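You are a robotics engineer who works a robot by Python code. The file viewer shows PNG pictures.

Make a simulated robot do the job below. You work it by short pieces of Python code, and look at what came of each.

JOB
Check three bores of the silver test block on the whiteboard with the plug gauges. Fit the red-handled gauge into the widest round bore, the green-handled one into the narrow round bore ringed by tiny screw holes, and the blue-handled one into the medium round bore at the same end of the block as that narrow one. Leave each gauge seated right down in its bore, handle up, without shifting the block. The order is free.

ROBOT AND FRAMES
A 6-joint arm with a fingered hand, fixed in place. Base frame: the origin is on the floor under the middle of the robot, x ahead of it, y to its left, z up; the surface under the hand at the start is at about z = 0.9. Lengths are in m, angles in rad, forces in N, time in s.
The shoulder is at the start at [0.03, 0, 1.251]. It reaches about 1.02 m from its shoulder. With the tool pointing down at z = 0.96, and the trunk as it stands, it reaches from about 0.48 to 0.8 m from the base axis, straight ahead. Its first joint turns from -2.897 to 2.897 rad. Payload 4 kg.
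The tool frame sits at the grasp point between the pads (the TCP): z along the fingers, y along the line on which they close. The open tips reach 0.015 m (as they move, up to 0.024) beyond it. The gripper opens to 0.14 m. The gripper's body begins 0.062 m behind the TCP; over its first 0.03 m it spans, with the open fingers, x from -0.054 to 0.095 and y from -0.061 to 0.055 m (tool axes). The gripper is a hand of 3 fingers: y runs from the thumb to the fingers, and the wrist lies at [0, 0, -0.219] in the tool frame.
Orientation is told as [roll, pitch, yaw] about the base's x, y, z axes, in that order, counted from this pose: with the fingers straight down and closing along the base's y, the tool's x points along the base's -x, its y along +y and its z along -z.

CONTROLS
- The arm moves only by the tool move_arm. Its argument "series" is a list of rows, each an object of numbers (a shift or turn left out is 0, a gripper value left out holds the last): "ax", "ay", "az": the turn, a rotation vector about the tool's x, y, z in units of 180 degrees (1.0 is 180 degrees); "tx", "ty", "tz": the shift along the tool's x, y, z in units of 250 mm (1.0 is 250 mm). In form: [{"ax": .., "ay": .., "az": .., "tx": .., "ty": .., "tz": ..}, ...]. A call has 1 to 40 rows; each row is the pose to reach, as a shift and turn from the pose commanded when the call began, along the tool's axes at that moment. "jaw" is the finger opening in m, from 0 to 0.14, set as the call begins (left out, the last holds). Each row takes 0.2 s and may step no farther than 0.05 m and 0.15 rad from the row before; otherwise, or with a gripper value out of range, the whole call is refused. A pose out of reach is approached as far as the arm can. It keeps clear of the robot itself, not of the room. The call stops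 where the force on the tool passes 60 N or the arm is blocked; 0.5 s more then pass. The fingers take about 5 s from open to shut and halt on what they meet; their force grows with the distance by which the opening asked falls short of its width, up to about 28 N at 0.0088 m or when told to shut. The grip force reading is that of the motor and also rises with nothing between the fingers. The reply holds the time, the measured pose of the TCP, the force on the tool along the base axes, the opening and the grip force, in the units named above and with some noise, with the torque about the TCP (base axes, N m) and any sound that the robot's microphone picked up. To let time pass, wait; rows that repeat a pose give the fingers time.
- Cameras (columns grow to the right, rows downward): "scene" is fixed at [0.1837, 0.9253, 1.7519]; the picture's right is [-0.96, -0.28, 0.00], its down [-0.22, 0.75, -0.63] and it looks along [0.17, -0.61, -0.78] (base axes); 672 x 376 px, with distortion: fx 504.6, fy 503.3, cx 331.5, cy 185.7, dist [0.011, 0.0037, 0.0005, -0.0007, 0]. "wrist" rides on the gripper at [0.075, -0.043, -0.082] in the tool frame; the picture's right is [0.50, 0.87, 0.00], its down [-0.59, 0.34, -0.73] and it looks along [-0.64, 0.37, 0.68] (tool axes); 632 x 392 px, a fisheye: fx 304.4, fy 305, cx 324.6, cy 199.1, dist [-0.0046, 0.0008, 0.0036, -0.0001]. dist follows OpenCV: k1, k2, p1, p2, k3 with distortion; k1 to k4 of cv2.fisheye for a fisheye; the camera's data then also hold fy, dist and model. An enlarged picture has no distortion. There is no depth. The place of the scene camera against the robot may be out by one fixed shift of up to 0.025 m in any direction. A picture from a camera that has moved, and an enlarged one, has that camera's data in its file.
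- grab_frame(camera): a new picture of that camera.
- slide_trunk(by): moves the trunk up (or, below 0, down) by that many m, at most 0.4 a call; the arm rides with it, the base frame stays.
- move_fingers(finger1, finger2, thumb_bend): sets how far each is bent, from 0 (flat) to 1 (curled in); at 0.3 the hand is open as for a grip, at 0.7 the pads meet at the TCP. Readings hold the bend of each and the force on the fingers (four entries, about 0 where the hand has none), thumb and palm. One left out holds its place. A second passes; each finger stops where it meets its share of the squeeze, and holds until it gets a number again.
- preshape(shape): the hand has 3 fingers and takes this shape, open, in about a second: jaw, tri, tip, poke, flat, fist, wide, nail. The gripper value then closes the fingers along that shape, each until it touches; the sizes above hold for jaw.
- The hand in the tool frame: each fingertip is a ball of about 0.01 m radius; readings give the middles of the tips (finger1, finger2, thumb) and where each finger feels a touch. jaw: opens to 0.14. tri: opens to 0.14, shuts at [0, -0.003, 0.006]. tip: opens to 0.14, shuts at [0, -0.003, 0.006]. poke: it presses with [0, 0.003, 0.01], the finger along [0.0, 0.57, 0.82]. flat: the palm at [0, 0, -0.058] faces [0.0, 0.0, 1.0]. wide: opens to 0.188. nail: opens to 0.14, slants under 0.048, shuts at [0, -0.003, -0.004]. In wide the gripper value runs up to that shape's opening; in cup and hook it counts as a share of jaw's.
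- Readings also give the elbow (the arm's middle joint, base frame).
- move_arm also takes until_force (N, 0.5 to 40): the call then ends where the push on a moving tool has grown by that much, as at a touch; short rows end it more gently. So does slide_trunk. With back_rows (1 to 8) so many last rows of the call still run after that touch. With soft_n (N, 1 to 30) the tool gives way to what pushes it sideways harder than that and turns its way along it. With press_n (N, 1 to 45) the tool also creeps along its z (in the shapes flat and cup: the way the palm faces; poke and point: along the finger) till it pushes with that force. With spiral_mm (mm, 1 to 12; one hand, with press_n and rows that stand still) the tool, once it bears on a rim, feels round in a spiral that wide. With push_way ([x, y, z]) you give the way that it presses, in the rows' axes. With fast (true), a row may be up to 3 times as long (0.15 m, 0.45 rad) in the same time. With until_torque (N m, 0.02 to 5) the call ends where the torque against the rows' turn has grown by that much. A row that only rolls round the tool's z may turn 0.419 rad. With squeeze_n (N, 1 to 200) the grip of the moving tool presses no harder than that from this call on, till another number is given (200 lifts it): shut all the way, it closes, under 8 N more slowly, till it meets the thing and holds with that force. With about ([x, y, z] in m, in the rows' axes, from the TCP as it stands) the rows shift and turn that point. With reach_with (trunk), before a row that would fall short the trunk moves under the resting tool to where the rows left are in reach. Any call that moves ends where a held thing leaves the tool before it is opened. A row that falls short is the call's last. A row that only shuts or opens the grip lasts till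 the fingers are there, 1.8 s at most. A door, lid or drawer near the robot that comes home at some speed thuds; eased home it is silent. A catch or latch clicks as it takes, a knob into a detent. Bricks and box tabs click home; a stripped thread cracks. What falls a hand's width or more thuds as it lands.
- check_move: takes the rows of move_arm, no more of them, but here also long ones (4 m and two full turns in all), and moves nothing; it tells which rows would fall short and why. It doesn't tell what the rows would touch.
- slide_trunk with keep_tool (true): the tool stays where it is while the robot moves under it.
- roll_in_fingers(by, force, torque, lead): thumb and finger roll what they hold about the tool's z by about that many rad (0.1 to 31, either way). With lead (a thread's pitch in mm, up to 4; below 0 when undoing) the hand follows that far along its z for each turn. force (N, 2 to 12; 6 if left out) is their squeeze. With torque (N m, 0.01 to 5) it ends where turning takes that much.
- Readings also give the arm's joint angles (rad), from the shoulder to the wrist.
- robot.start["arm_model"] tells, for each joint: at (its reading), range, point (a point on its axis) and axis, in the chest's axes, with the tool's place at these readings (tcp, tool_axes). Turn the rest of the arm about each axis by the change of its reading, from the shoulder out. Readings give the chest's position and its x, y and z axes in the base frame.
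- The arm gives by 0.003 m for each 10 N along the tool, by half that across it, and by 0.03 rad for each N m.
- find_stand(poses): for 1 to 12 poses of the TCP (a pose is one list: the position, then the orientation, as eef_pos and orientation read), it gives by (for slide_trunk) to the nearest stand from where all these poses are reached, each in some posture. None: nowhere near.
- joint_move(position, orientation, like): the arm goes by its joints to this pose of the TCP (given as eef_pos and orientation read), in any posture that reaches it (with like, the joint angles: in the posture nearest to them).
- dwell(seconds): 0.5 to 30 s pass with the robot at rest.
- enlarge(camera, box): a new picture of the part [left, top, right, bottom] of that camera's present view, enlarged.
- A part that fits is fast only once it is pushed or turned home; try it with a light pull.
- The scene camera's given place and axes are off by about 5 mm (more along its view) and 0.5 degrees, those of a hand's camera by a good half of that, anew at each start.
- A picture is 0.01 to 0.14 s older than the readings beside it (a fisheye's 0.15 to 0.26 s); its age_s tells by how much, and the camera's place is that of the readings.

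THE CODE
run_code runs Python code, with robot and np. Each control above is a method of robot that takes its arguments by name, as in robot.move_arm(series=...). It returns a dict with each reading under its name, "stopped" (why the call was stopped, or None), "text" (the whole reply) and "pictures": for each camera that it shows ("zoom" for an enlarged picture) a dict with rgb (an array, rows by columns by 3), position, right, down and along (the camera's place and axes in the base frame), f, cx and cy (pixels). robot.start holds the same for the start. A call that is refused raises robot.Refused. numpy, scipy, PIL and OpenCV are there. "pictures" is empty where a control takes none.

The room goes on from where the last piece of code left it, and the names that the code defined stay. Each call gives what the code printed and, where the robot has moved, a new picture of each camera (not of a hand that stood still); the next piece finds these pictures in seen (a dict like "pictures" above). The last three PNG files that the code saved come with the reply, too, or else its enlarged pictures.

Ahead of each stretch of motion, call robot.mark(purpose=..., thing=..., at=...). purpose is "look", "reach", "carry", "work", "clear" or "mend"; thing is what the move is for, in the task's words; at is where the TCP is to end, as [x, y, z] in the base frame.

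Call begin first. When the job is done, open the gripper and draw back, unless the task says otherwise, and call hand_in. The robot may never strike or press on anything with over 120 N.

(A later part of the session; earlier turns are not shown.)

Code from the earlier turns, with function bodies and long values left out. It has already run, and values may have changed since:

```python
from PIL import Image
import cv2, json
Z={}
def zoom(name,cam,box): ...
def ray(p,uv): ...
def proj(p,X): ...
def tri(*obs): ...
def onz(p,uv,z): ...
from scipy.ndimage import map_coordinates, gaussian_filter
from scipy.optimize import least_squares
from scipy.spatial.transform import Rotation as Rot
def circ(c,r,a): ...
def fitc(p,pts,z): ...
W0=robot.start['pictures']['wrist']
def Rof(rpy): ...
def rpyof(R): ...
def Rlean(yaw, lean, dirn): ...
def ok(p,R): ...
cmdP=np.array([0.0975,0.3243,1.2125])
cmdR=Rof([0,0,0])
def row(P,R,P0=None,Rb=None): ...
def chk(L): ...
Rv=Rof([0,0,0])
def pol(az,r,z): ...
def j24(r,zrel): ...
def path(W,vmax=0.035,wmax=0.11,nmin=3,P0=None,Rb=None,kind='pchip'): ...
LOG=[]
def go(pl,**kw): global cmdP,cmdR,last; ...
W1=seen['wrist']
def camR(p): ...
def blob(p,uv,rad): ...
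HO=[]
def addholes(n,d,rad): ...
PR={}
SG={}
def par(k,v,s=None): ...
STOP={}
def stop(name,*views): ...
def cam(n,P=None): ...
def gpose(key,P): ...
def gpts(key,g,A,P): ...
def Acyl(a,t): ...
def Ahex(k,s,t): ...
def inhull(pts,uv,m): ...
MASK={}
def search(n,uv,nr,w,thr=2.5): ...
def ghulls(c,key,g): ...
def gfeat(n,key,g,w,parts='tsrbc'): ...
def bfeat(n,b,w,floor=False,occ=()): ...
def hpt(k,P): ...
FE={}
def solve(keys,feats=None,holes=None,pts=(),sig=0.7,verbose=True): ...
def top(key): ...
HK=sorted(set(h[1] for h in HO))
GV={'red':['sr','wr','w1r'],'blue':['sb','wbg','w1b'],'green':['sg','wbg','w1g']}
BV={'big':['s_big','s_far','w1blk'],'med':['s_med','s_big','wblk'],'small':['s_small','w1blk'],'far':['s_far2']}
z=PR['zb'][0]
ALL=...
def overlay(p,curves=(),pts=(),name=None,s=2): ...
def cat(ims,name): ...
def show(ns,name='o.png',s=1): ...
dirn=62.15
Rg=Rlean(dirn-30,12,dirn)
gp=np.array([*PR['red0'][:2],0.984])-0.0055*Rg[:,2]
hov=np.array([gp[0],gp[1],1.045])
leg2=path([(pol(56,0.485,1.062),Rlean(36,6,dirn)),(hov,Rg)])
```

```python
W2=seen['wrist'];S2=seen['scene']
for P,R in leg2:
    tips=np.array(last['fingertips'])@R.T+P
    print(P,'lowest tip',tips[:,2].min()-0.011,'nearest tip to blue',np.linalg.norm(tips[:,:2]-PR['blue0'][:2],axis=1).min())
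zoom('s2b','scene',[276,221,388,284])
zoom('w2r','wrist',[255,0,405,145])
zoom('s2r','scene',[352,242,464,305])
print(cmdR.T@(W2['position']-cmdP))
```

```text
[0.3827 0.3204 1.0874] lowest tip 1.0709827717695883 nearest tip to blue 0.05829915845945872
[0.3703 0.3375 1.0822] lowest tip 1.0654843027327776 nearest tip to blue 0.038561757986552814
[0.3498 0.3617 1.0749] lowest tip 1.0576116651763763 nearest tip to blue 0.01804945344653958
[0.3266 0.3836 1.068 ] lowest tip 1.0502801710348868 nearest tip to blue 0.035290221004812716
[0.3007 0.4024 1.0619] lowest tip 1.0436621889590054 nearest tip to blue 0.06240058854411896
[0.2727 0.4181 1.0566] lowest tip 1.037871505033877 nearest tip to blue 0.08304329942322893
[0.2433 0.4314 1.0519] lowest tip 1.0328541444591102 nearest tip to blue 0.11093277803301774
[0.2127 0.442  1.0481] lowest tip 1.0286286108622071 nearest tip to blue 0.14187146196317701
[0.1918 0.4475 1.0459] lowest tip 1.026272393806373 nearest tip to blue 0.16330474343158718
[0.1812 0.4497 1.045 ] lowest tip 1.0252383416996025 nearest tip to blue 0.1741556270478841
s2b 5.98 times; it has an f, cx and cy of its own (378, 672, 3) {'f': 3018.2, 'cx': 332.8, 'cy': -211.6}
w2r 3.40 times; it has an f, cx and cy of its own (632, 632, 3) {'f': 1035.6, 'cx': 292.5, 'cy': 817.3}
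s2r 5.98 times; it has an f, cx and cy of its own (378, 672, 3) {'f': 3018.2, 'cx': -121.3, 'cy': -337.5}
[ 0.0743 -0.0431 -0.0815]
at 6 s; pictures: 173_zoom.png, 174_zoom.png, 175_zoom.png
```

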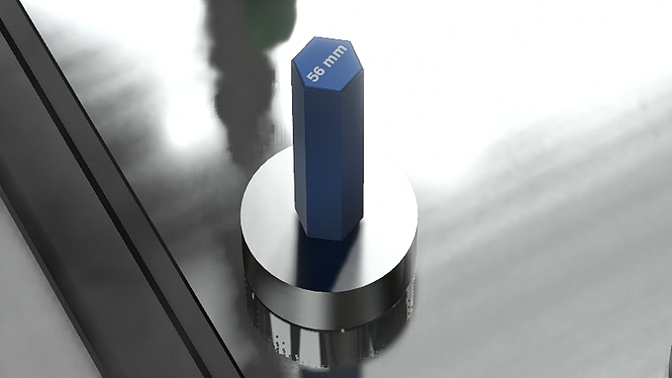

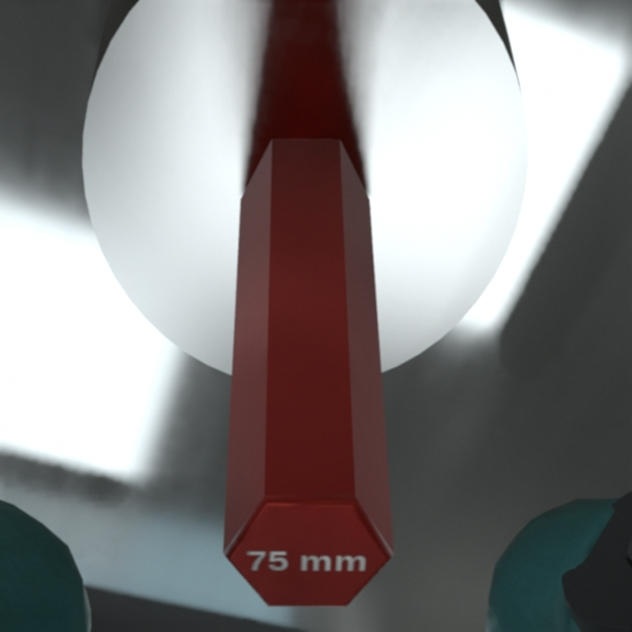

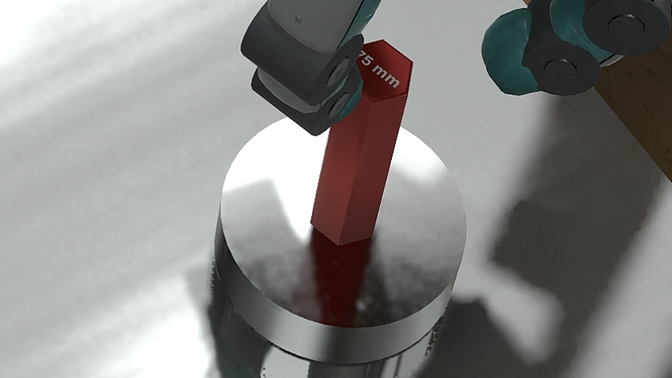

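```python
zoom('w2b','wrist',[135,60,225,140]); zoom('w2g','wrist',[5,10,75,95]); zoom('w2blk','wrist',[170,190,260,280])
stop('p2','w2r','w2b','w2g','w2blk')
X=onz(cam('s2b'),(328,63),PR['zt'][0]+PR['H'][0]); par('blue1',[X[0],X[1],0.2]); print(X)
for w in(10,5,3):
    FE['s2b','blue']=gfeat('s2b','blue1','blue',w); FE['w2r','red']=gfeat('w2r','red0','red',w)
    solve(ALL+['p2','blue1'],verbose=[k for k in ALL+['p2','blue1'] if k not in HK] if w==3 else False)
ALL+=['p2','blue1']
def gmodel(key,g):
    a=np.arange(72)*np.pi/36
    return [gpts(key,g,A,PR) for A in [Acyl(a,0.),Acyl(a,1.)]+[Ahex(k,np.linspace(0,1,6),1.) for k in range(6)]+[Ahex(k,0.,np.linspace(0,1,15)) for k in range(6)]]
cat([overlay(cam('w2b'),gmodel('blue1','blue'),s=1),overlay(cam('w2g'),gmodel('green0','green'),s=1),overlay(cam('w2blk'),[hpt('hs',PR)],s=1)],'o1.png')
```

```text
w2b 4.68 times; it has an f, cx and cy of its own (632, 632, 3) {'f': 1424.6, 'cx': 1121.9, 'cy': 871.8}
w2g 1.24 times; it has an f, cx and cy of its own (632, 632, 3) {'f': 378.3, 'cx': 811.2, 'cy': 811.2}
w2blk 5.81 times; it has an f, cx and cy of its own (632, 632, 3) {'f': 1768.2, 'cx': 1012.6, 'cy': 80.0}
[0.3327 0.4464 1.009 ]
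rms 0.38 2470
rms 0.358 2450
scene [-4.92 -3.59 -1.91 -0.51 -4.29  1.27] +- [0.85 1.39 1.45 0.56 1.42 1.64]
wrist [ 0.47  3.    0.23 -0.44 -1.26  1.42] +- [0.78 2.13 1.   0.49 1.6  1.44]
p0 [ 0.01  0.07 -0.06 -0.29  0.46 -0.16] +- [0.15 0.14 0.14 0.33 0.34 0.32]
p1 [ 0.03 -0.07  0.1   0.25 -0.41  0.2 ] +- [0.14 0.14 0.14 0.33 0.34 0.32]
red0 [ 181.47  449.98 -485.75] +- [0.68 0.44 7.88]
blue0 [375.24 406.73 108.26] +- [ 0.67  0.67 12.  ]
green0 [400.68 293.67 513.18] +- [ 0.86  0.83 10.72]
H [108.83] +- [0.18]
zb [943.39] +- [2.33]
zt [901.61] +- [2.38]
hp [24.09] +- [0.1]
hexR [11.03] +- [0.02]
r_red [37.69] +- [0.05]
r_blue [28.19] +- [0.04]
r_green [18.6] +- [0.03]
b_big [568.01 635.92  37.68] +- [0.57 0.82 0.06]
b_med [492.1  614.45  28.1 ] +- [0.5  0.69 0.05]
b_small [553.57 555.06  18.52] +- [0.55 0.85 0.04]
b_far [587.05 711.2   28.12] +- [0.64 0.8  0.05]
d_big [23.05] +- [0.14]
d_med [23.01] +- [0.16]
d_small [7.85] +- [0.17]
p2 [-0.04  0.   -0.03  0.05 -0.05 -0.03] +- [0.14 0.14 0.14 0.4  0.4  0.4 ]
blue1 [332.97 446.2  131.48] +- [ 0.62  0.58 25.58]
rms 0.352 2451
at 6 s; pictures: o1.png
```

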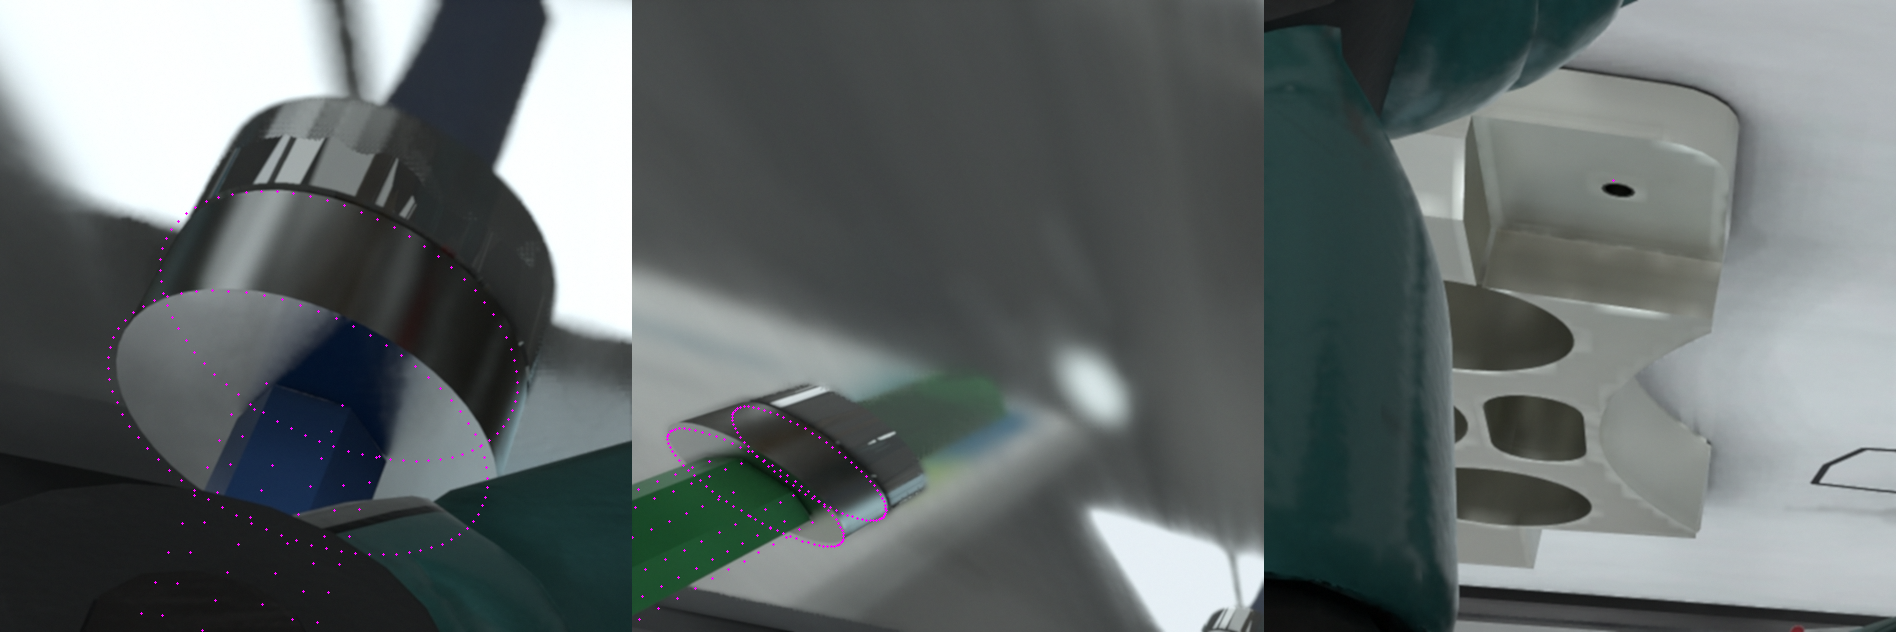

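```python
def stop(name,*views):
    if name not in PR: par(name,np.zeros(6),[.0005]*3+[.002]*3)
    for v in views: STOP[v]=name
for k in('p0','p1','p2'): SG[k]=(np.zeros(6),np.array([.0005]*3+[.002]*3))
addholes('w2blk',dict(hs=(354,190)),22)
MASK['w2b']=[[(0,450),(200,485),(400,495),(440,498),(520,632),(0,632)],[(436,495),(632,440),(632,632),(436,632)]]
MASK['w2blk']=[[(0,0),(125,110),(190,310),(195,632),(0,632)]]
for w in(12,8,5,3):
    FE['w2b','blue']=gfeat('w2b','blue1','blue',w); FE['w2g','green']=gfeat('w2g','green0','green',w); FE['w2r','red']=gfeat('w2r','red0','red',w)
    if w<10:
        FE['w2blk','med']=bfeat('w2blk','med',w);FE['w2blk','far']=bfeat('w2blk','far',w)
    solve(ALL,verbose=[k for k in ALL if k not in HK] if w==3 else False)
show(['w2b','w2r','w2blk'],'o1.png')
# mount of the wrist camera as reported, from the three stops
rs=[robot.start,LOG[0][2],LOG[1][2]]
for p,r in zip((W0,W1,W2),rs):
    R=Rof(r['orientation']); print(R.T@(p['position']-r['eef_pos']),Rot.from_matrix(R.T@camR(p)).as_rotvec())
```

```text
rms 0.399 2696
rms 0.381 2862
rms 0.376 2862
scene [-3.72 -2.18 -1.2  -0.78 -6.91 -2.03] +- [1.37 1.84 2.27 0.52 1.81 2.15]
wrist [-3.37 -1.79  2.36  1.69  2.47 -2.35] +- [1.37 2.33 1.61 1.17 2.32 1.99]
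p0 [-0.17  0.42 -0.61 -2.83  0.69  0.83] +- [0.47 0.42 0.44 1.15 1.17 1.17]
p1 [ 0.63 -0.16  0.01 -2.18 -1.2   0.74] +- [0.45 0.41 0.4  1.15 1.16 1.17]
red0 [ 182.03  447.61 -482.27] +- [1.11 1.08 7.72]
blue0 [377.08 405.01 115.22] +- [ 1.24  1.27 12.09]
green0 [403.16 291.4  518.43] +- [ 1.44  1.48 10.11]
H [109.44] +- [0.3]
zb [937.24] +- [2.68]
zt [895.09] +- [2.73]
hp [24.18] +- [0.09]
hexR [11.1] +- [0.03]
r_red [37.91] +- [0.1]
r_blue [28.34] +- [0.08]
r_green [18.7] +- [0.05]
b_big [569.96 636.38  37.9 ] +- [1.4  1.37 0.11]
b_med [493.71 614.47  28.26] +- [1.26 1.24 0.08]
b_small [555.77 555.    18.62] +- [1.37 1.39 0.06]
b_far [588.8  712.14  28.26] +- [1.47 1.4  0.08]
d_big [23.19] +- [0.15]
d_med [23.14] +- [0.16]
d_small [7.92] +- [0.17]
p2 [-0.55 -0.31  0.67  5.27  0.9  -1.95] +- [0.44 0.39 0.41 1.14 1.2  1.17]
blue1 [334.4  444.54 128.04] +- [ 1.16  1.16 17.51]
rms 0.37 2859
[ 0.0744 -0.0426 -0.0804] [-0.7464 -0.4312  0.9821]
[ 0.0745 -0.0441 -0.0819] [-0.7454 -0.4303  0.9842]
[ 0.0736 -0.0449 -0.0813] [-0.7484 -0.4316  0.9858]
at 6 s; pictures: o1.png
```

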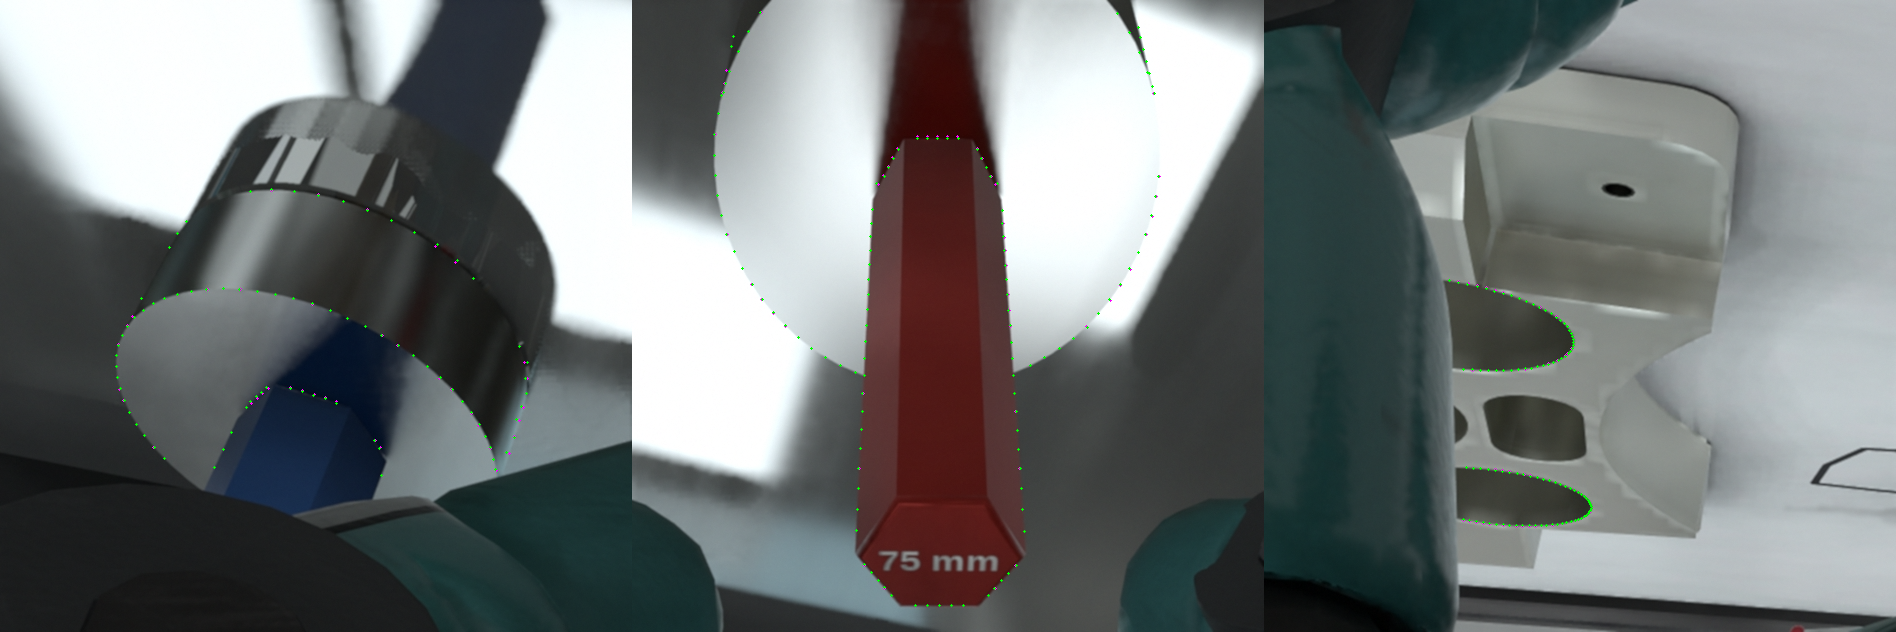

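```python
zoom('w2f','wrist',[215,85,435,265]); stop('p2','w2f')
Mp=np.array([0.0746,-0.0432,-0.0816]); MR=Rv.T@camR(W0)
def toolof(p):
    R=camR(p)@MR.T; return np.array(p['position'])-R@Mp,R
for p,(P,R) in zip((W0,W1,W2),((np.array([0.0975,0.3243,1.2125]),Rv),LOG[0][:2],LOG[1][:2])):
    a,b=toolof(p); print('tool from cam - cmd',(a-P)*1000,Rot.from_matrix(b@R.T).as_rotvec()*1000)
par('zero',np.zeros(6)); Z['wT2']=dict(Z['w2f']); STOP['wT2']='zero'
tP,tR=toolof(W2); tips=np.array(last['fingertips'])@tR.T+tP
def sil(c,X,r,a):
    d=X-c['position'];D=np.linalg.norm(d);d=d/D;e1=c['right']-d*(d@c['right']);e1/=np.linalg.norm(e1);e2=np.cross(d,e1)
    return X-d*r*r/D+r*np.sqrt(1-(r/D)**2)*(np.cos(a)[:,None]*e1+np.sin(a)[:,None]*e2)
c=Z['wT2']
overlay(c,[sil(c,X,0.0105,np.arange(60)*np.pi/30) for X in tips],name='o1.png',s=2);
```

```text
w2f 2.61 times; it has an f, cx and cy of its own (632, 632, 3) {'f': 793.4, 'cx': 314.6, 'cy': 388.1}
tool from cam - cmd [ 0.1 -0.3 -0.6] [0. 0. 0.]
tool from cam - cmd [ 0.7269 -0.0539 -0.0611] [-4.3072  3.8572 -0.6322]
tool from cam - cmd [0.3478 0.3203 0.2104] [ 2.3892  0.2135 -1.5214]
at 6 s; pictures: o1.png
```

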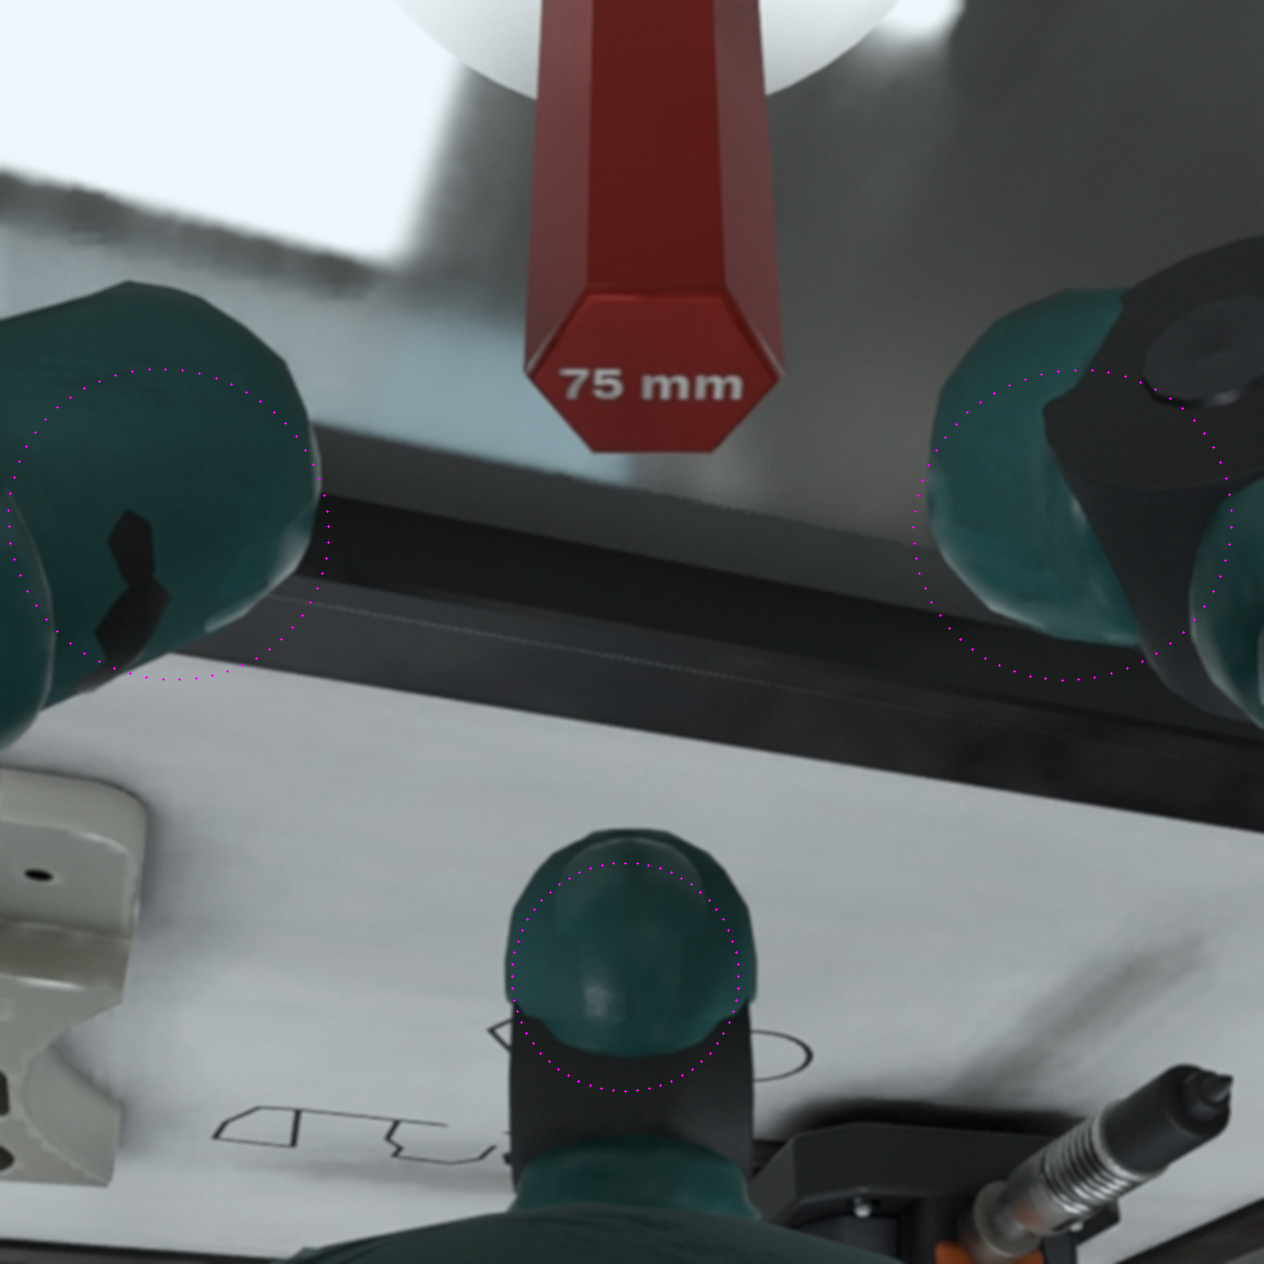

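```python
g=robot.grab_frame(camera='wrist')['pictures']['wrist']
for p in(W2,Z['w2r'],Z['w2b'],Z['w2f'],g,W1,Z['w1g'],Z['w1blk']): print(p['position'],p['along'],p['right'],p['age_s'])
par('rtip',0.0112,0.0006); par('ztip',0.0,0.001)
tips0=tips.copy(); tz0=tR[:,2].copy()
TP={0:[(1068,290),(1005,315),(945,385),(928,480),(940,550),(995,612),(1070,638)],
    2:[(195,295),(255,335),(290,370),(320,460),(303,565),(240,620)],
    1:[(505,965),(513,910),(555,855),(630,828),(705,855),(748,910),(757,965)]}
def tipres(P):
    c=cam('wT2',P);R=[]
    for i,L in TP.items():
        for q in L:
            o,d=ray(c,((q[0]+.5)/2-.5,(q[1]+.5)/2-.5)); v=tips0[i]+P['ztip'][0]*tz0-o
            R.append((np.linalg.norm(v-d*(v@d))-P['rtip'][0])/0.0009)
    return np.array(R)
EXTRA=[tipres]
def solve(keys,feats=None,holes=None,pts=(),sig=0.7,verbose=True,extra=None):
    if extra is None: extra=EXTRA if feats is None else []
    feats=list(FE.values()) if feats is None else feats; holes=HO if holes is None else holes
    sz=[len(PR[k]) for k in keys]; ix=np.r_[0,np.cumsum(sz)]
    vs=set([f[0] for f in feats]+[h[0] for h in holes]+[h[0] for h in pts])
    def un(x):
        P=dict(PR); P.update({k:x[ix[i]:ix[i+1]] for i,k in enumerate(keys)}); return P
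    def rob(r): return np.sign(r)*np.sqrt(np.log1p(r*r))
    x0=np.concatenate([PR[k] for k in keys])
    def res(x):
        P=un(x0+(x-1)*0.001); C={v:cam(v,P) for v in vs}; R=[e(P) for e in extra]
        for n,f,q,nr in feats:
            if len(q): R.append(rob(((proj(C[n],f(P))-q)*nr).sum(1)/sig)*0.6)
        for n,k,uv in holes: R.append((proj(C[n],hpt(k,P))[0]-uv)/0.4)
        for n,f,uv in pts: R.append((proj(C[n],f(P))[0]-uv)/1.0)
        for k in keys:
            if k in SG: R.append((P[k]-SG[k][0])/SG[k][1])
        return np.concatenate(R)
    r=least_squares(res,np.ones(len(x0)),method='trf',diff_step=1e-4,max_nfev=25,ftol=1e-5)
    PR.update({k:v.copy() for k,v in un(x0+(r.x-1)*0.001).items()})
    sd=np.sqrt(np.abs(np.diag(np.linalg.pinv(r.jac.T@r.jac))))
    if verbose:
        for i,k in enumerate(keys):
            if verbose is True or k in verbose: print(k,(PR[k]*1000).round(2),'+-',(sd[ix[i]:ix[i+1]]).round(2))
        print('rms',np.sqrt(np.mean(r.fun**2)).round(3),len(r.fun))
for k in('p0','p1','p2'): SG[k]=(np.zeros(6),np.array([.0008]*3+[.004]*3))
SG['r_red']=(np.array([0.0375]),np.array([0.00015])); SG['zt']=(np.array([0.901]),np.array([0.002]))
ALL+=['rtip','ztip']
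import time;t=time.time()
solve(ALL,verbose=[k for k in ALL if k not in HK]);print(time.time()-t)
def truetool(n):
    # tool pose in the fitted world, from a fitted wrist view
    c=cam(n);Rc=np.stack([c['right'],c['down'],c['along']],1);w=PR['wrist']
    R=Rc@(MR@Rot.from_rotvec(w[3:]).as_matrix()).T
    return c['position']-R@(Mp+MR@w[:3]),R
a,b=truetool('w2r'); print('tool',a,(a-cmdP)*1000,Rot.from_matrix(b@cmdR.T).as_rotvec()*1000)
want=np.array([*PR['red0'][:2],PR['zt'][0]+0.0835])-0.0055*b[:,2]
print('shift needed',(want-a)*1000, 'in cmd frame',cmdR@b.T@(want-a)*1000)
```

```text
[0.1342 0.3603 1.1069] [ 0.4016  0.761  -0.5094] [-0.8841  0.4673  0.0011] 0.23
[0.1342 0.3603 1.1069] [ 0.4016  0.761  -0.5094] [-0.8841  0.4673  0.0011] 0.23
[0.1342 0.3603 1.1069] [ 0.4016  0.761  -0.5094] [-0.8841  0.4673  0.0011] 0.23
[0.1342 0.3603 1.1069] [ 0.4016  0.761  -0.5094] [-0.8841  0.4673  0.0011] 0.23
[0.1342 0.3603 1.1069] [ 0.4016  0.761  -0.5094] [-0.8841  0.4673  0.0011] 0.23
[0.3601 0.2309 1.172 ] [ 0.248   0.6874 -0.6826] [-0.94    0.3413  0.0022] 0.261
[0.3601 0.2309 1.172 ] [ 0.248   0.6874 -0.6826] [-0.94    0.3413  0.0022] 0.261
[0.3601 0.2309 1.172 ] [ 0.248   0.6874 -0.6826] [-0.94    0.3413  0.0022] 0.261
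scene [-4.   -1.28  0.93 -0.71 -6.73 -1.87] +- [1.71 1.24 2.18 0.52 1.79 2.11]
wrist [-0.56  3.42  4.09  1.44  1.79 -1.4 ] +- [0.43 0.7  1.28 2.08 2.71 2.41]
p0 [ 0.62 -0.33 -0.71 -2.37  1.44  0.15] +- [0.64 0.5  0.61 2.08 2.08 2.13]
p1 [ 1.01  0.23 -0.29 -1.98 -0.67 -0.02] +- [0.63 0.58 0.57 2.08 2.08 2.13]
red0 [ 182.4   451.36 -482.31] +- [0.74 0.85 7.7 ]
blue0 [375.66 409.09 115.37] +- [ 0.78  0.99 12.09]
green0 [401.47 296.51 518.44] +- [ 0.85  1.06 10.23]
H [108.45] +- [0.27]
zb [942.49] +- [1.15]
zt [900.73] +- [1.17]
hp [23.96] +- [0.09]
hexR [11.] +- [0.03]
r_red [37.57] +- [0.09]
r_blue [28.09] +- [0.07]
r_green [18.53] +- [0.05]
b_big [566.82 638.31  37.55] +- [1.24 1.44 0.09]
b_med [491.27 616.63  28.  ] +- [1.11 1.28 0.07]
b_small [552.75 557.68  18.45] +- [1.12 1.35 0.06]
b_far [585.51 713.38  28.  ] +- [1.39 1.54 0.08]
d_big [22.98] +- [0.15]
d_med [22.92] +- [0.16]
d_small [7.84] +- [0.17]
p2 [-1.87 -0.06  0.82  5.59  1.32 -2.85] +- [0.53 0.5  0.56 2.07 2.13 2.06]
blue1 [333.37 448.27 128.64] +- [ 0.76  0.94 17.57]
rtip [11.09] +- [0.21]
ztip [-0.24] +- [0.9]
rms 0.367 2883
1.0738518238067627
tool [0.1832 0.4495 1.0442] [ 2.0308 -0.2063 -0.7955] [-3.3876  1.2447  1.0669]
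shift needed [ -1.3554   0.9072 -54.5869] in cmd frame [ -1.2864   1.0935 -54.5852]
at 6 s; pictures: none, as the robot has not moved
```

```python
gp=cmdP+np.array([-0.0013,0.0010,-0.0546])
robot.mark(purpose='reach',thing='red-handled gauge',at=[float(x) for x in gp])
r=go(path([(gp,cmdR)],vmax=0.025),jaw=0.034)
zoom('w3r','wrist',[225,0,425,280]); zoom('s3r','scene',[352,242,464,305]); stop('p3','w3r')
cat([overlay(cam('w3r'),gmodel('red0','red'),s=1),overlay(cam('s3r'),gmodel('red0','red'),s=1)],'o1.png')
```

```text
clock: 7.0
eef_pos: [0.1784, 0.4504, 0.9895]
orientation: [0.108, -0.18, 0.552]
force: [0.0, 0.5, -1.0]
wrist_torque: [0.01, 0.0, 0.01]
width: 0.0354
grasp_force: 0.0
shape: jaw
bend: [0.71, 0.7, 0.6]
finger forces: [0.0, 0.1, 0.1, 0.0, 0.0, 0.0]
fingertips: [[0.0182, 0.011, 0.0019], [-0.0191, 0.0106, 0.002], [-0.0002, -0.0231, 0.0038]]
joint angles: [-1.269, 0.709, 0.0, 2.862, -0.037, 1.363, -0.86]
elbow: [0.1028, 0.225, 1.5287]
joints allow a turn about the tool's z of: [3.84, -2.094]
trunk travel left (down, up): [-0.25, 0.34]
chest position: [0.0003, 0.0016, 1.2505]
chest axes: [[1.0, 0.0, -0.0001], [0.0, 1.0, -0.0001], [0.0001, 0.0001, 1.0]]
meas-aim mm [-1.4933 -0.2634 -0.9   ] deg [0.0704 0.1136 0.0502]
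w3r 1.91 times; it has an f, cx and cy of its own (632, 632, 3) {'f': 582.4, 'cx': 314.8, 'cy': 467.4}
s3r 5.98 times; it has an f, cx and cy of its own (378, 672, 3) {'f': 3018.2, 'cx': -121.3, 'cy': -337.5}
at 7 s; pictures: scene, wrist, o1.png
```

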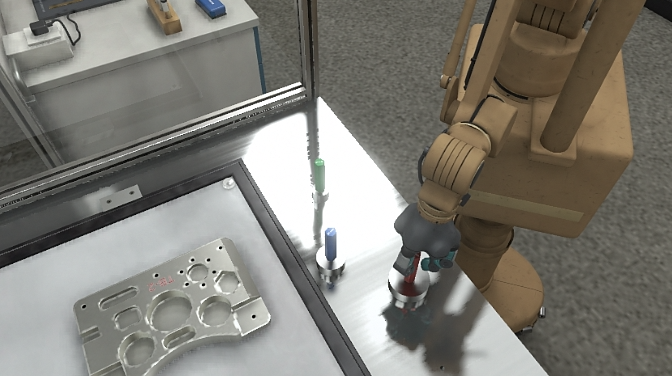

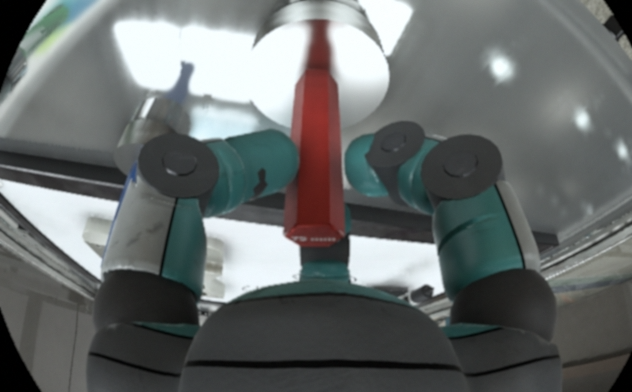

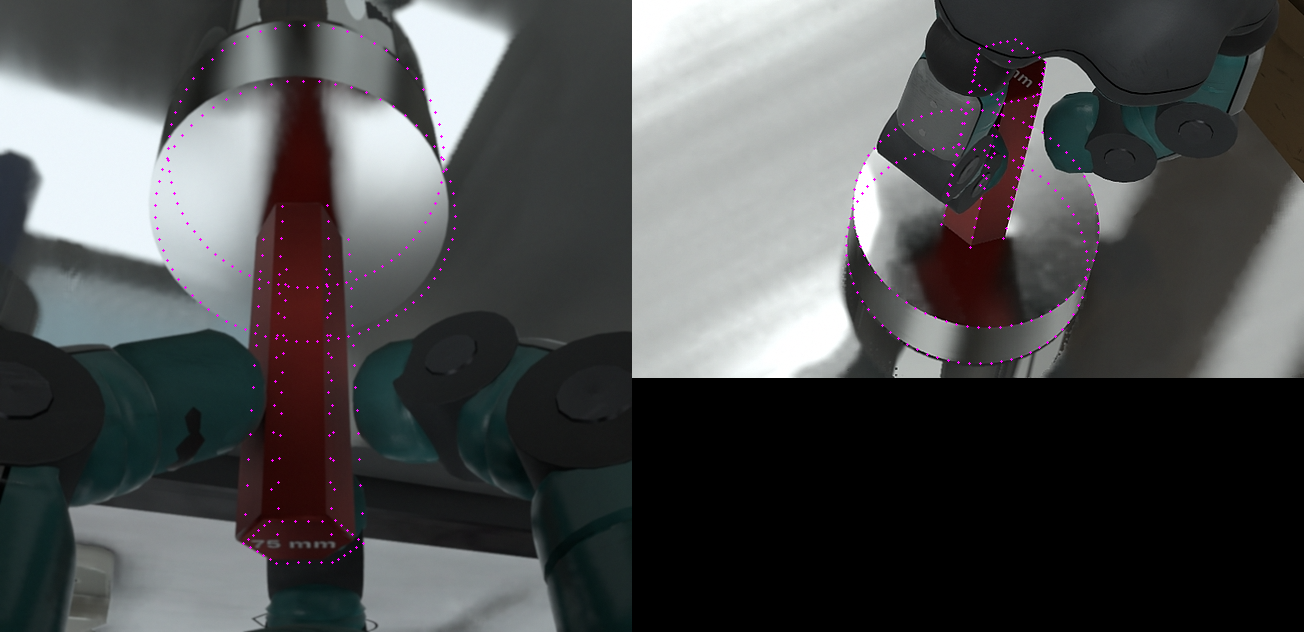

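```python
r=robot.dwell(seconds=0.5); last=r; print(r['text'])
zoom('w3r','wrist',[225,0,425,280])
def handmask(n):
    im=gaussian_filter(Z[n]['rgb'].astype(float),(1.5,1.5,0))
    teal=(im[...,1]-im[...,0]>14)&(im[...,2]-im[...,0]>14)&(abs(im[...,1]-im[...,2])<0.45*(im[...,1]-im[...,0]))
    return teal
MASK['w3r']=[[(0,320),(210,325),(255,350),(270,390),(260,430),(130,500),(0,632)],[(352,390),(370,345),(470,305),(632,330),(632,632),(500,500),(360,440)]]
SG['p3']=(np.zeros(6),np.array([.002]*3+[.004]*3))
for w in(10,6,3):
    FE['w3r','red']=gfeat('w3r','red0','red',w); solve(['p3'],feats=[FE['w3r','red']],holes=[],verbose=w==3)
a,b=truetool('w3r'); print('tool',a,(a-cmdP)*1000,Rot.from_matrix(b@cmdR.T).as_rotvec()*1000)
a2,b2=toolof(Z['w3r']); print('reported',(a2-cmdP)*1000,Rot.from_matrix(b2@cmdR.T).as_rotvec()*1000)
def tipgaps(n,key):
    a,b=truetool(n); o,R=gpose(key,PR); T=(np.array(last['fingertips'])@b.T+a-o)@R
    for t in T:
        an=np.arctan2(t[1],t[0]); k=np.floor(an/(np.pi/3))*np.pi/3+np.pi/6; rr=np.hypot(t[0],t[1])
        print('tip: from flat %.1f, along flat %.1f, height %.1f'%(1000*(rr*np.cos(an-k)-PR['hexR'][0]*.866),1000*rr*np.sin(an-k),1000*t[2]))
tipgaps('w3r','red0')
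show(['w3r'],'o1.png',1.5)
```

```text
clock: 7.5
eef_pos: [0.1783, 0.4504, 0.9895]
orientation: [0.108, -0.18, 0.552]
force: [-0.8, 0.2, -0.7]
mean force: [-0.14, 0.28, 0.07]
wrist_torque: [-0.01, 0.0, 0.03]
width: 0.0355
grasp_force: 0.0
shape: jaw
bend: [0.61, 0.61, 0.6]
finger forces: [0.0, 0.0, 0.1, 0.0, 0.0, 0.0]
fingertips: [[0.0232, 0.0133, 0.005], [-0.0227, 0.0134, 0.0041], [0.0005, -0.0278, 0.0049]]
joint angles: [-1.269, 0.709, 0.0, 2.862, -0.037, 1.363, -0.86]
elbow: [0.1028, 0.225, 1.5287]
trunk travel left (down, up): [-0.25, 0.34]
chest position: [0.0002, 0.0017, 1.2505]
chest axes: [[1.0, 0.0, -0.0001], [0.0, 1.0, -0.0002], [0.0001, 0.0002, 1.0]]
w3r 1.91 times; it has an f, cx and cy of its own (632, 632, 3) {'f': 582.4, 'cx': 314.8, 'cy': 467.4}
p3 [ 1.31 -0.18  1.03 -1.38  1.75  1.59] +- [0.4  0.32 0.2  2.41 3.41 2.15]
rms 0.391 147
tool [0.1779 0.4519 0.9886] [-1.9528  1.1986 -1.7838] [4.3176 4.0294 1.5132]
reported [-1.0144 -0.2903 -1.2363] [2.0424 2.6698 0.8231]
tip: from flat 21.0, along flat -1.9, height 80.3
tip: from flat 15.5, along flat 4.4, height 89.4
tip: from flat 14.8, along flat -2.9, height 80.0
at 7 s; pictures: scene, wrist, o1.png
```

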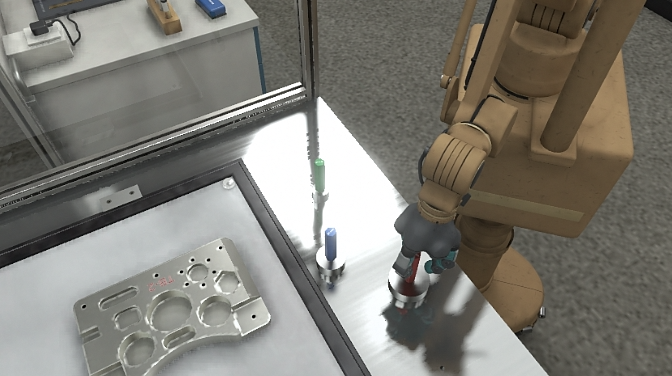

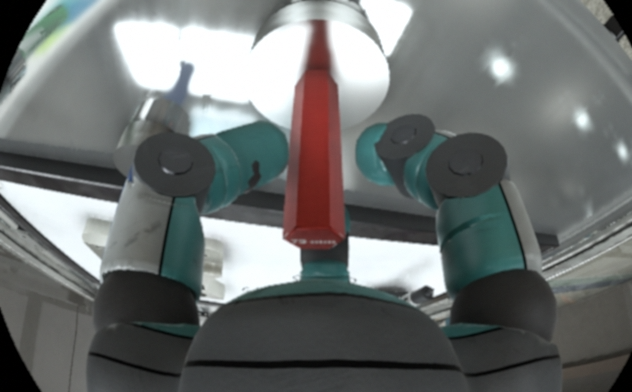

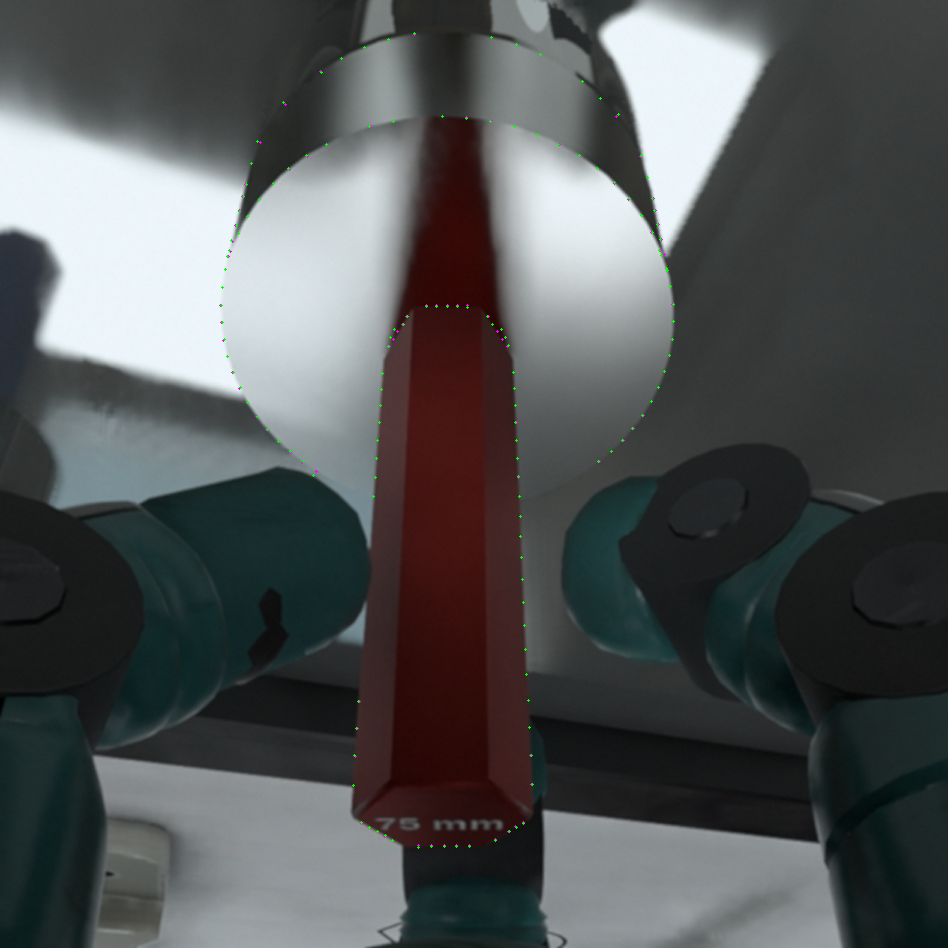

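```python
for k in('p1','p2'): SG[k]=(np.zeros(6),np.array([.002]*3+[.006]*3))
for k in('p0','p3'): SG[k]=(np.zeros(6),np.array([.0005]*3+[.0015]*3))
ALL+=['p3']; solve(ALL,verbose=['wrist','scene','p0','p1','p2','p3','red0','zt','zb','b_big'])
a,b=truetool('w3r'); tc=np.array(last['fingertips']).mean(0)
want=np.array([*PR['red0'][:2],PR['zt'][0]+0.0835])-b@tc
d=want-a; d[2]=0; print(d*1000)
gp=cmdP+d
r=go([(gp,cmdR)]*3)
zoom('w4r','wrist',[225,0,425,280]); stop('p4','w4r'); MASK['w4r']=MASK['w3r']
for w in(10,6,3):
    FE['w4r','red']=gfeat('w4r','red0','red',w); solve(['p4'],feats=[FE['w4r','red']],holes=[],verbose=w==3)
tipgaps('w4r','red0')
```

```text
scene [-5.85 -2.24  4.96 -0.75 -4.57  0.72] +- [1.62 1.25 1.9  0.52 1.95 2.32]
wrist [-0.45  2.92  4.89 -0.64  0.76  1.18] +- [0.4  0.68 1.18 1.3  2.52 2.02]
p0 [ 0.05  0.01 -0.13 -0.31 -0.02 -0.16] +- [0.44 0.39 0.45 1.24 1.28 1.22]
p1 [ 0.83 -0.35 -1.35  0.15 -2.16 -0.34] +- [0.71 0.67 0.63 1.3  1.35 1.24]
red0 [ 183.47  450.32 -486.45] +- [0.65 0.78 7.62]
zb [942.61] +- [1.09]
zt [901.] +- [1.11]
b_big [567.25 635.37  37.43] +- [1.23 1.68 0.09]
p2 [-3.09  0.04  0.14  7.67 -0.5  -3.65] +- [0.44 0.4  0.42 1.28 1.39 1.21]
p3 [ 0.05 -0.02  0.2  -0.11  0.29  0.36] +- [0.42 0.39 0.43 1.34 1.41 1.25]
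rms 0.364 3030
[ 4.229  -0.6268  0.    ]
clock: 8.1
eef_pos: [0.1836, 0.4501, 0.9894]
orientation: [0.108, -0.18, 0.551]
force: [-0.9, 1.1, 0.0]
mean force: [0.21, 0.21, -0.14]
wrist_torque: [0.01, -0.04, -0.02]
width: 0.0358
grasp_force: 0.0
shape: jaw
bend: [0.61, 0.61, 0.6]
finger forces: [0.0, 0.0, 0.0, 0.1, 0.0, 0.1]
fingertips: [[0.0244, 0.014, 0.0045], [-0.0246, 0.0141, 0.005], [0.0005, -0.0278, 0.0049]]
joint angles: [-1.257, 0.709, 0.0, 2.861, -0.033, 1.363, -0.873]
elbow: [0.1019, 0.2243, 1.5263]
joints allow a turn about the tool's z of: [3.84, -2.094]
trunk travel left (down, up): [-0.25, 0.34]
chest position: [0.0, 0.0017, 1.2505]
chest axes: [[1.0, 0.0, 0.0001], [0.0, 1.0, -0.0002], [-0.0001, 0.0002, 1.0]]
meas-aim mm [-0.5223  0.0634 -1.    ] deg [ 0.0704  0.1135 -0.0071]
w4r 1.91 times; it has an f, cx and cy of its own (632, 632, 3) {'f': 582.4, 'cx': 314.8, 'cy': 467.4}
p4 [-0.08 -0.74  1.94 -0.48  0.42  1.01] +- [0.21 0.21 0.15 1.46 1.65 1.3 ]
rms 0.532 143
tip: from flat 18.0, along flat -0.5, height 80.6
tip: from flat 18.9, along flat -0.4, height 88.9
tip: from flat 18.1, along flat 0.4, height 80.0
at 8 s; pictures: scene, wrist, 189_zoom.png
```

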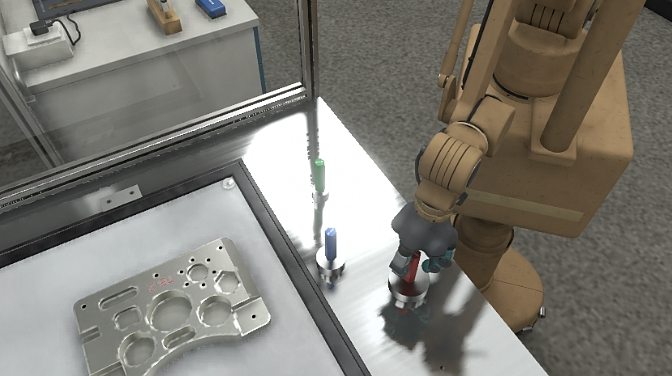

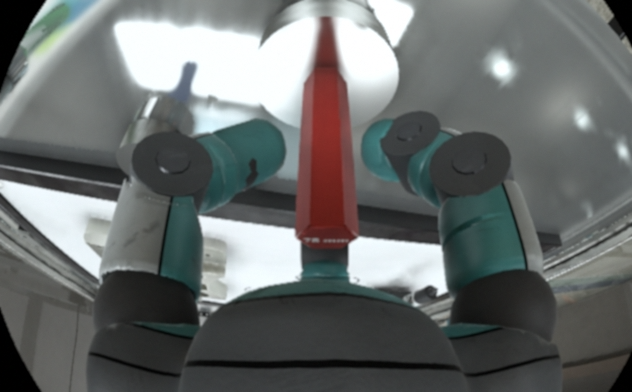

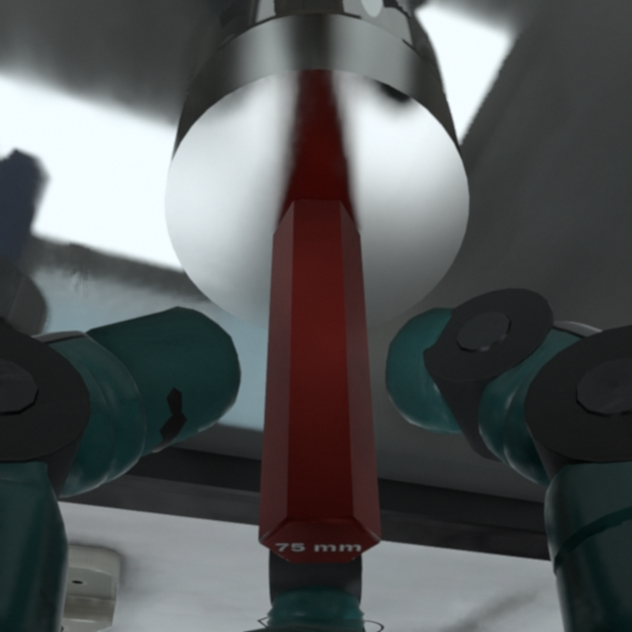

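```python
r=go([(cmdP,cmdR)]*4,jaw=0.0)
zoom('w5r','wrist',[225,0,425,280]); stop('p5','w5r'); zoom('s5r','scene',[352,242,464,305])
cat([overlay(cam('w5r'),gmodel('red0','red'),s=1),overlay(cam('s5r'),gmodel('red0','red'),s=1)],'o1.png')
```

```text
clock: 10.6
eef_pos: [0.1837, 0.4505, 0.9901]
orientation: [0.108, -0.174, 0.554]
force: [-1.1, -0.9, 1.0]
mean force: [-1.34, -0.03, 0.36]
wrist_torque: [-0.08, 0.23, 0.02]
width: 0.0149
grasp_force: 27.6
shape: jaw
bend: [0.6, 0.68, 0.66]
finger forces: [40.8, 22.5, 0.0, 0.0, 31.0, 0.0]
fingertips: [[0.0145, 0.0077, 0.0082], [-0.0137, 0.0083, 0.0079], [-0.0009, -0.0166, 0.005]]
touch: [[0.0091, 0.0053, 0.0087], [-0.0077, 0.0053, 0.0063], [-0.0002, -0.0108, 0.0064]]
joint angles: [-1.255, 0.71, 0.0, 2.859, -0.028, 1.368, -0.874]
elbow: [0.1024, 0.2258, 1.5296]
joints allow a turn about the tool's z of: [3.84, -2.094]
trunk travel left (down, up): [-0.25, 0.34]
chest position: [0.0001, 0.0018, 1.2505]
chest axes: [[1.0, 0.0, 0.0], [0.0, 1.0, -0.0003], [0.0, 0.0003, 1.0]]
meas-aim mm [-0.4223  0.4634 -0.3   ] deg [-0.1102  0.4062  0.1645]
w5r 1.91 times; it has an f, cx and cy of its own (632, 632, 3) {'f': 582.4, 'cx': 314.8, 'cy': 467.4}
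s5r 5.98 times; it has an f, cx and cy of its own (378, 672, 3) {'f': 3018.2, 'cx': -121.3, 'cy': -337.5}
at 11 s; pictures: scene, wrist, o1.png
```

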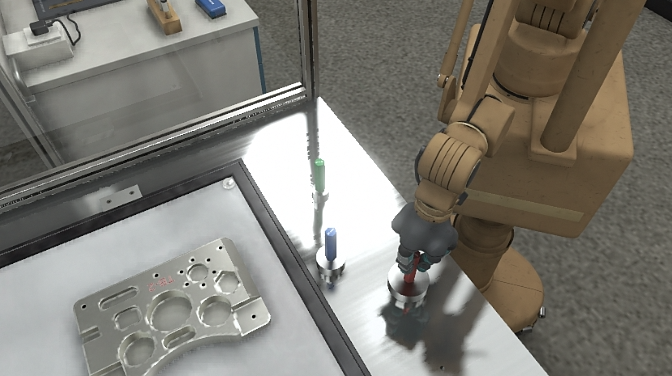

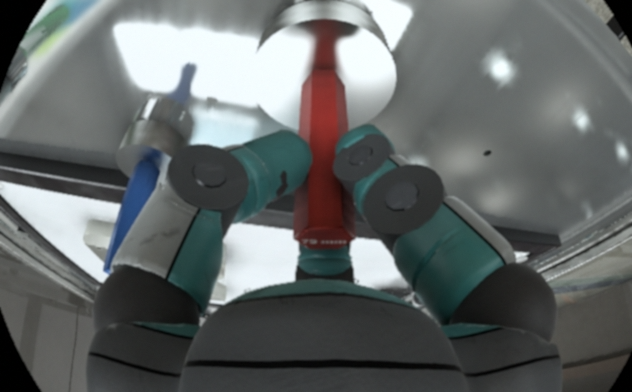

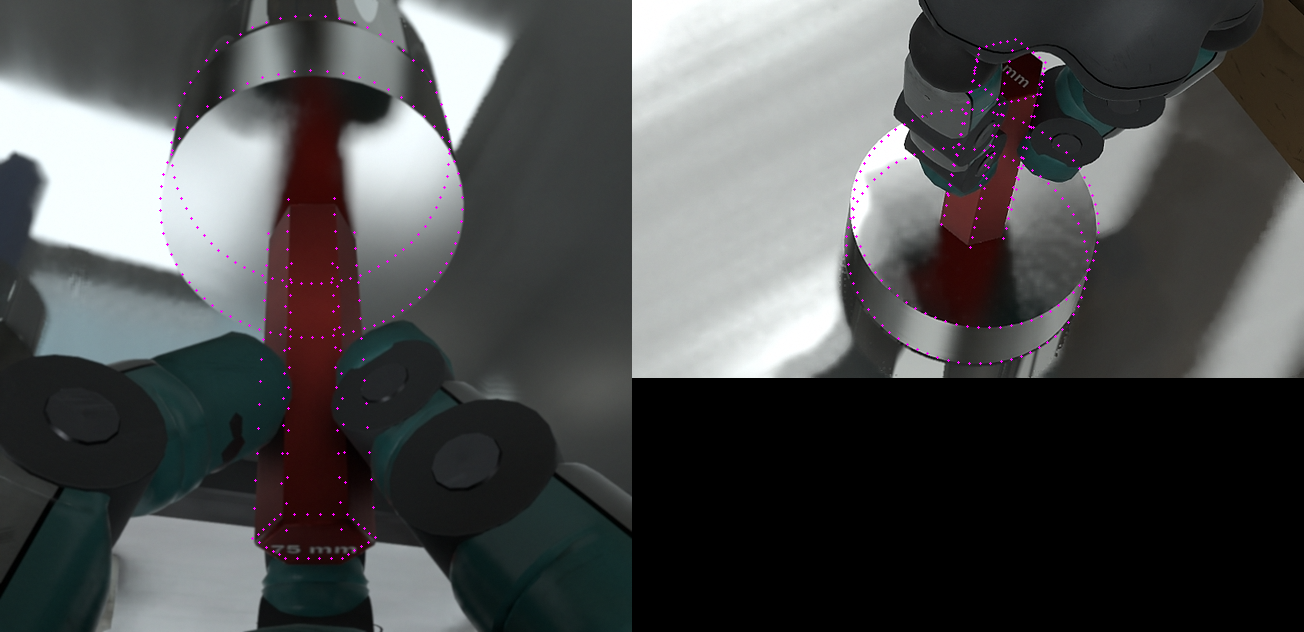

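```python
robot.mark(purpose='carry',thing='red-handled gauge',at=[0.5665,0.6345,1.009])
pl=path([(cmdP+[0,0.003,0.04],cmdR)],vmax=0.02)
print(chk(pl))
r=go(pl)
zoom('w6r','wrist',[225,0,425,280]); stop('p6','w6r'); zoom('s6r','scene',[355,232,467,295])
```

```text
every row is in reach
clock: 12.1
eef_pos: [0.1838, 0.4538, 1.0318]
orientation: [0.109, -0.179, 0.554]
force: [-0.8, -0.3, -8.8]
wrist_torque: [0.0, 0.02, -0.04]
width: 0.0149
grasp_force: 28.4
shape: jaw
bend: [0.6, 0.68, 0.66]
finger forces: [35.5, 22.5, 0.0, 0.0, 30.2, 0.1]
fingertips: [[0.0145, 0.0077, 0.0082], [-0.0137, 0.0083, 0.0079], [-0.0009, -0.0166, 0.005]]
touch: [[0.0086, 0.0045, 0.0089], [-0.0081, 0.0053, 0.0068], [0.0, -0.01, 0.0059]]
joint angles: [-1.26, 0.585, 0.0, 2.735, -0.033, 1.365, -0.869]
elbow: [0.0913, 0.1913, 1.5529]
joints allow a turn about the tool's z of: [3.84, -2.094]
trunk travel left (down, up): [-0.25, 0.34]
chest position: [0.0, 0.0007, 1.2511]
chest axes: [[1.0, 0.0, -0.0003], [0.0, 1.0, -0.0007], [0.0003, 0.0007, 1.0]]
meas-aim mm [-0.3223  0.7634  1.4   ] deg [0.0881 0.192  0.175 ]
w6r 1.91 times; it has an f, cx and cy of its own (632, 632, 3) {'f': 582.4, 'cx': 314.8, 'cy': 467.4}
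s6r 5.98 times; it has an f, cx and cy of its own (378, 672, 3) {'f': 3018.2, 'cx': -139.5, 'cy': -277.5}
at 12 s; pictures: scene, wrist, 197_zoom.png, 198_zoom.png
```

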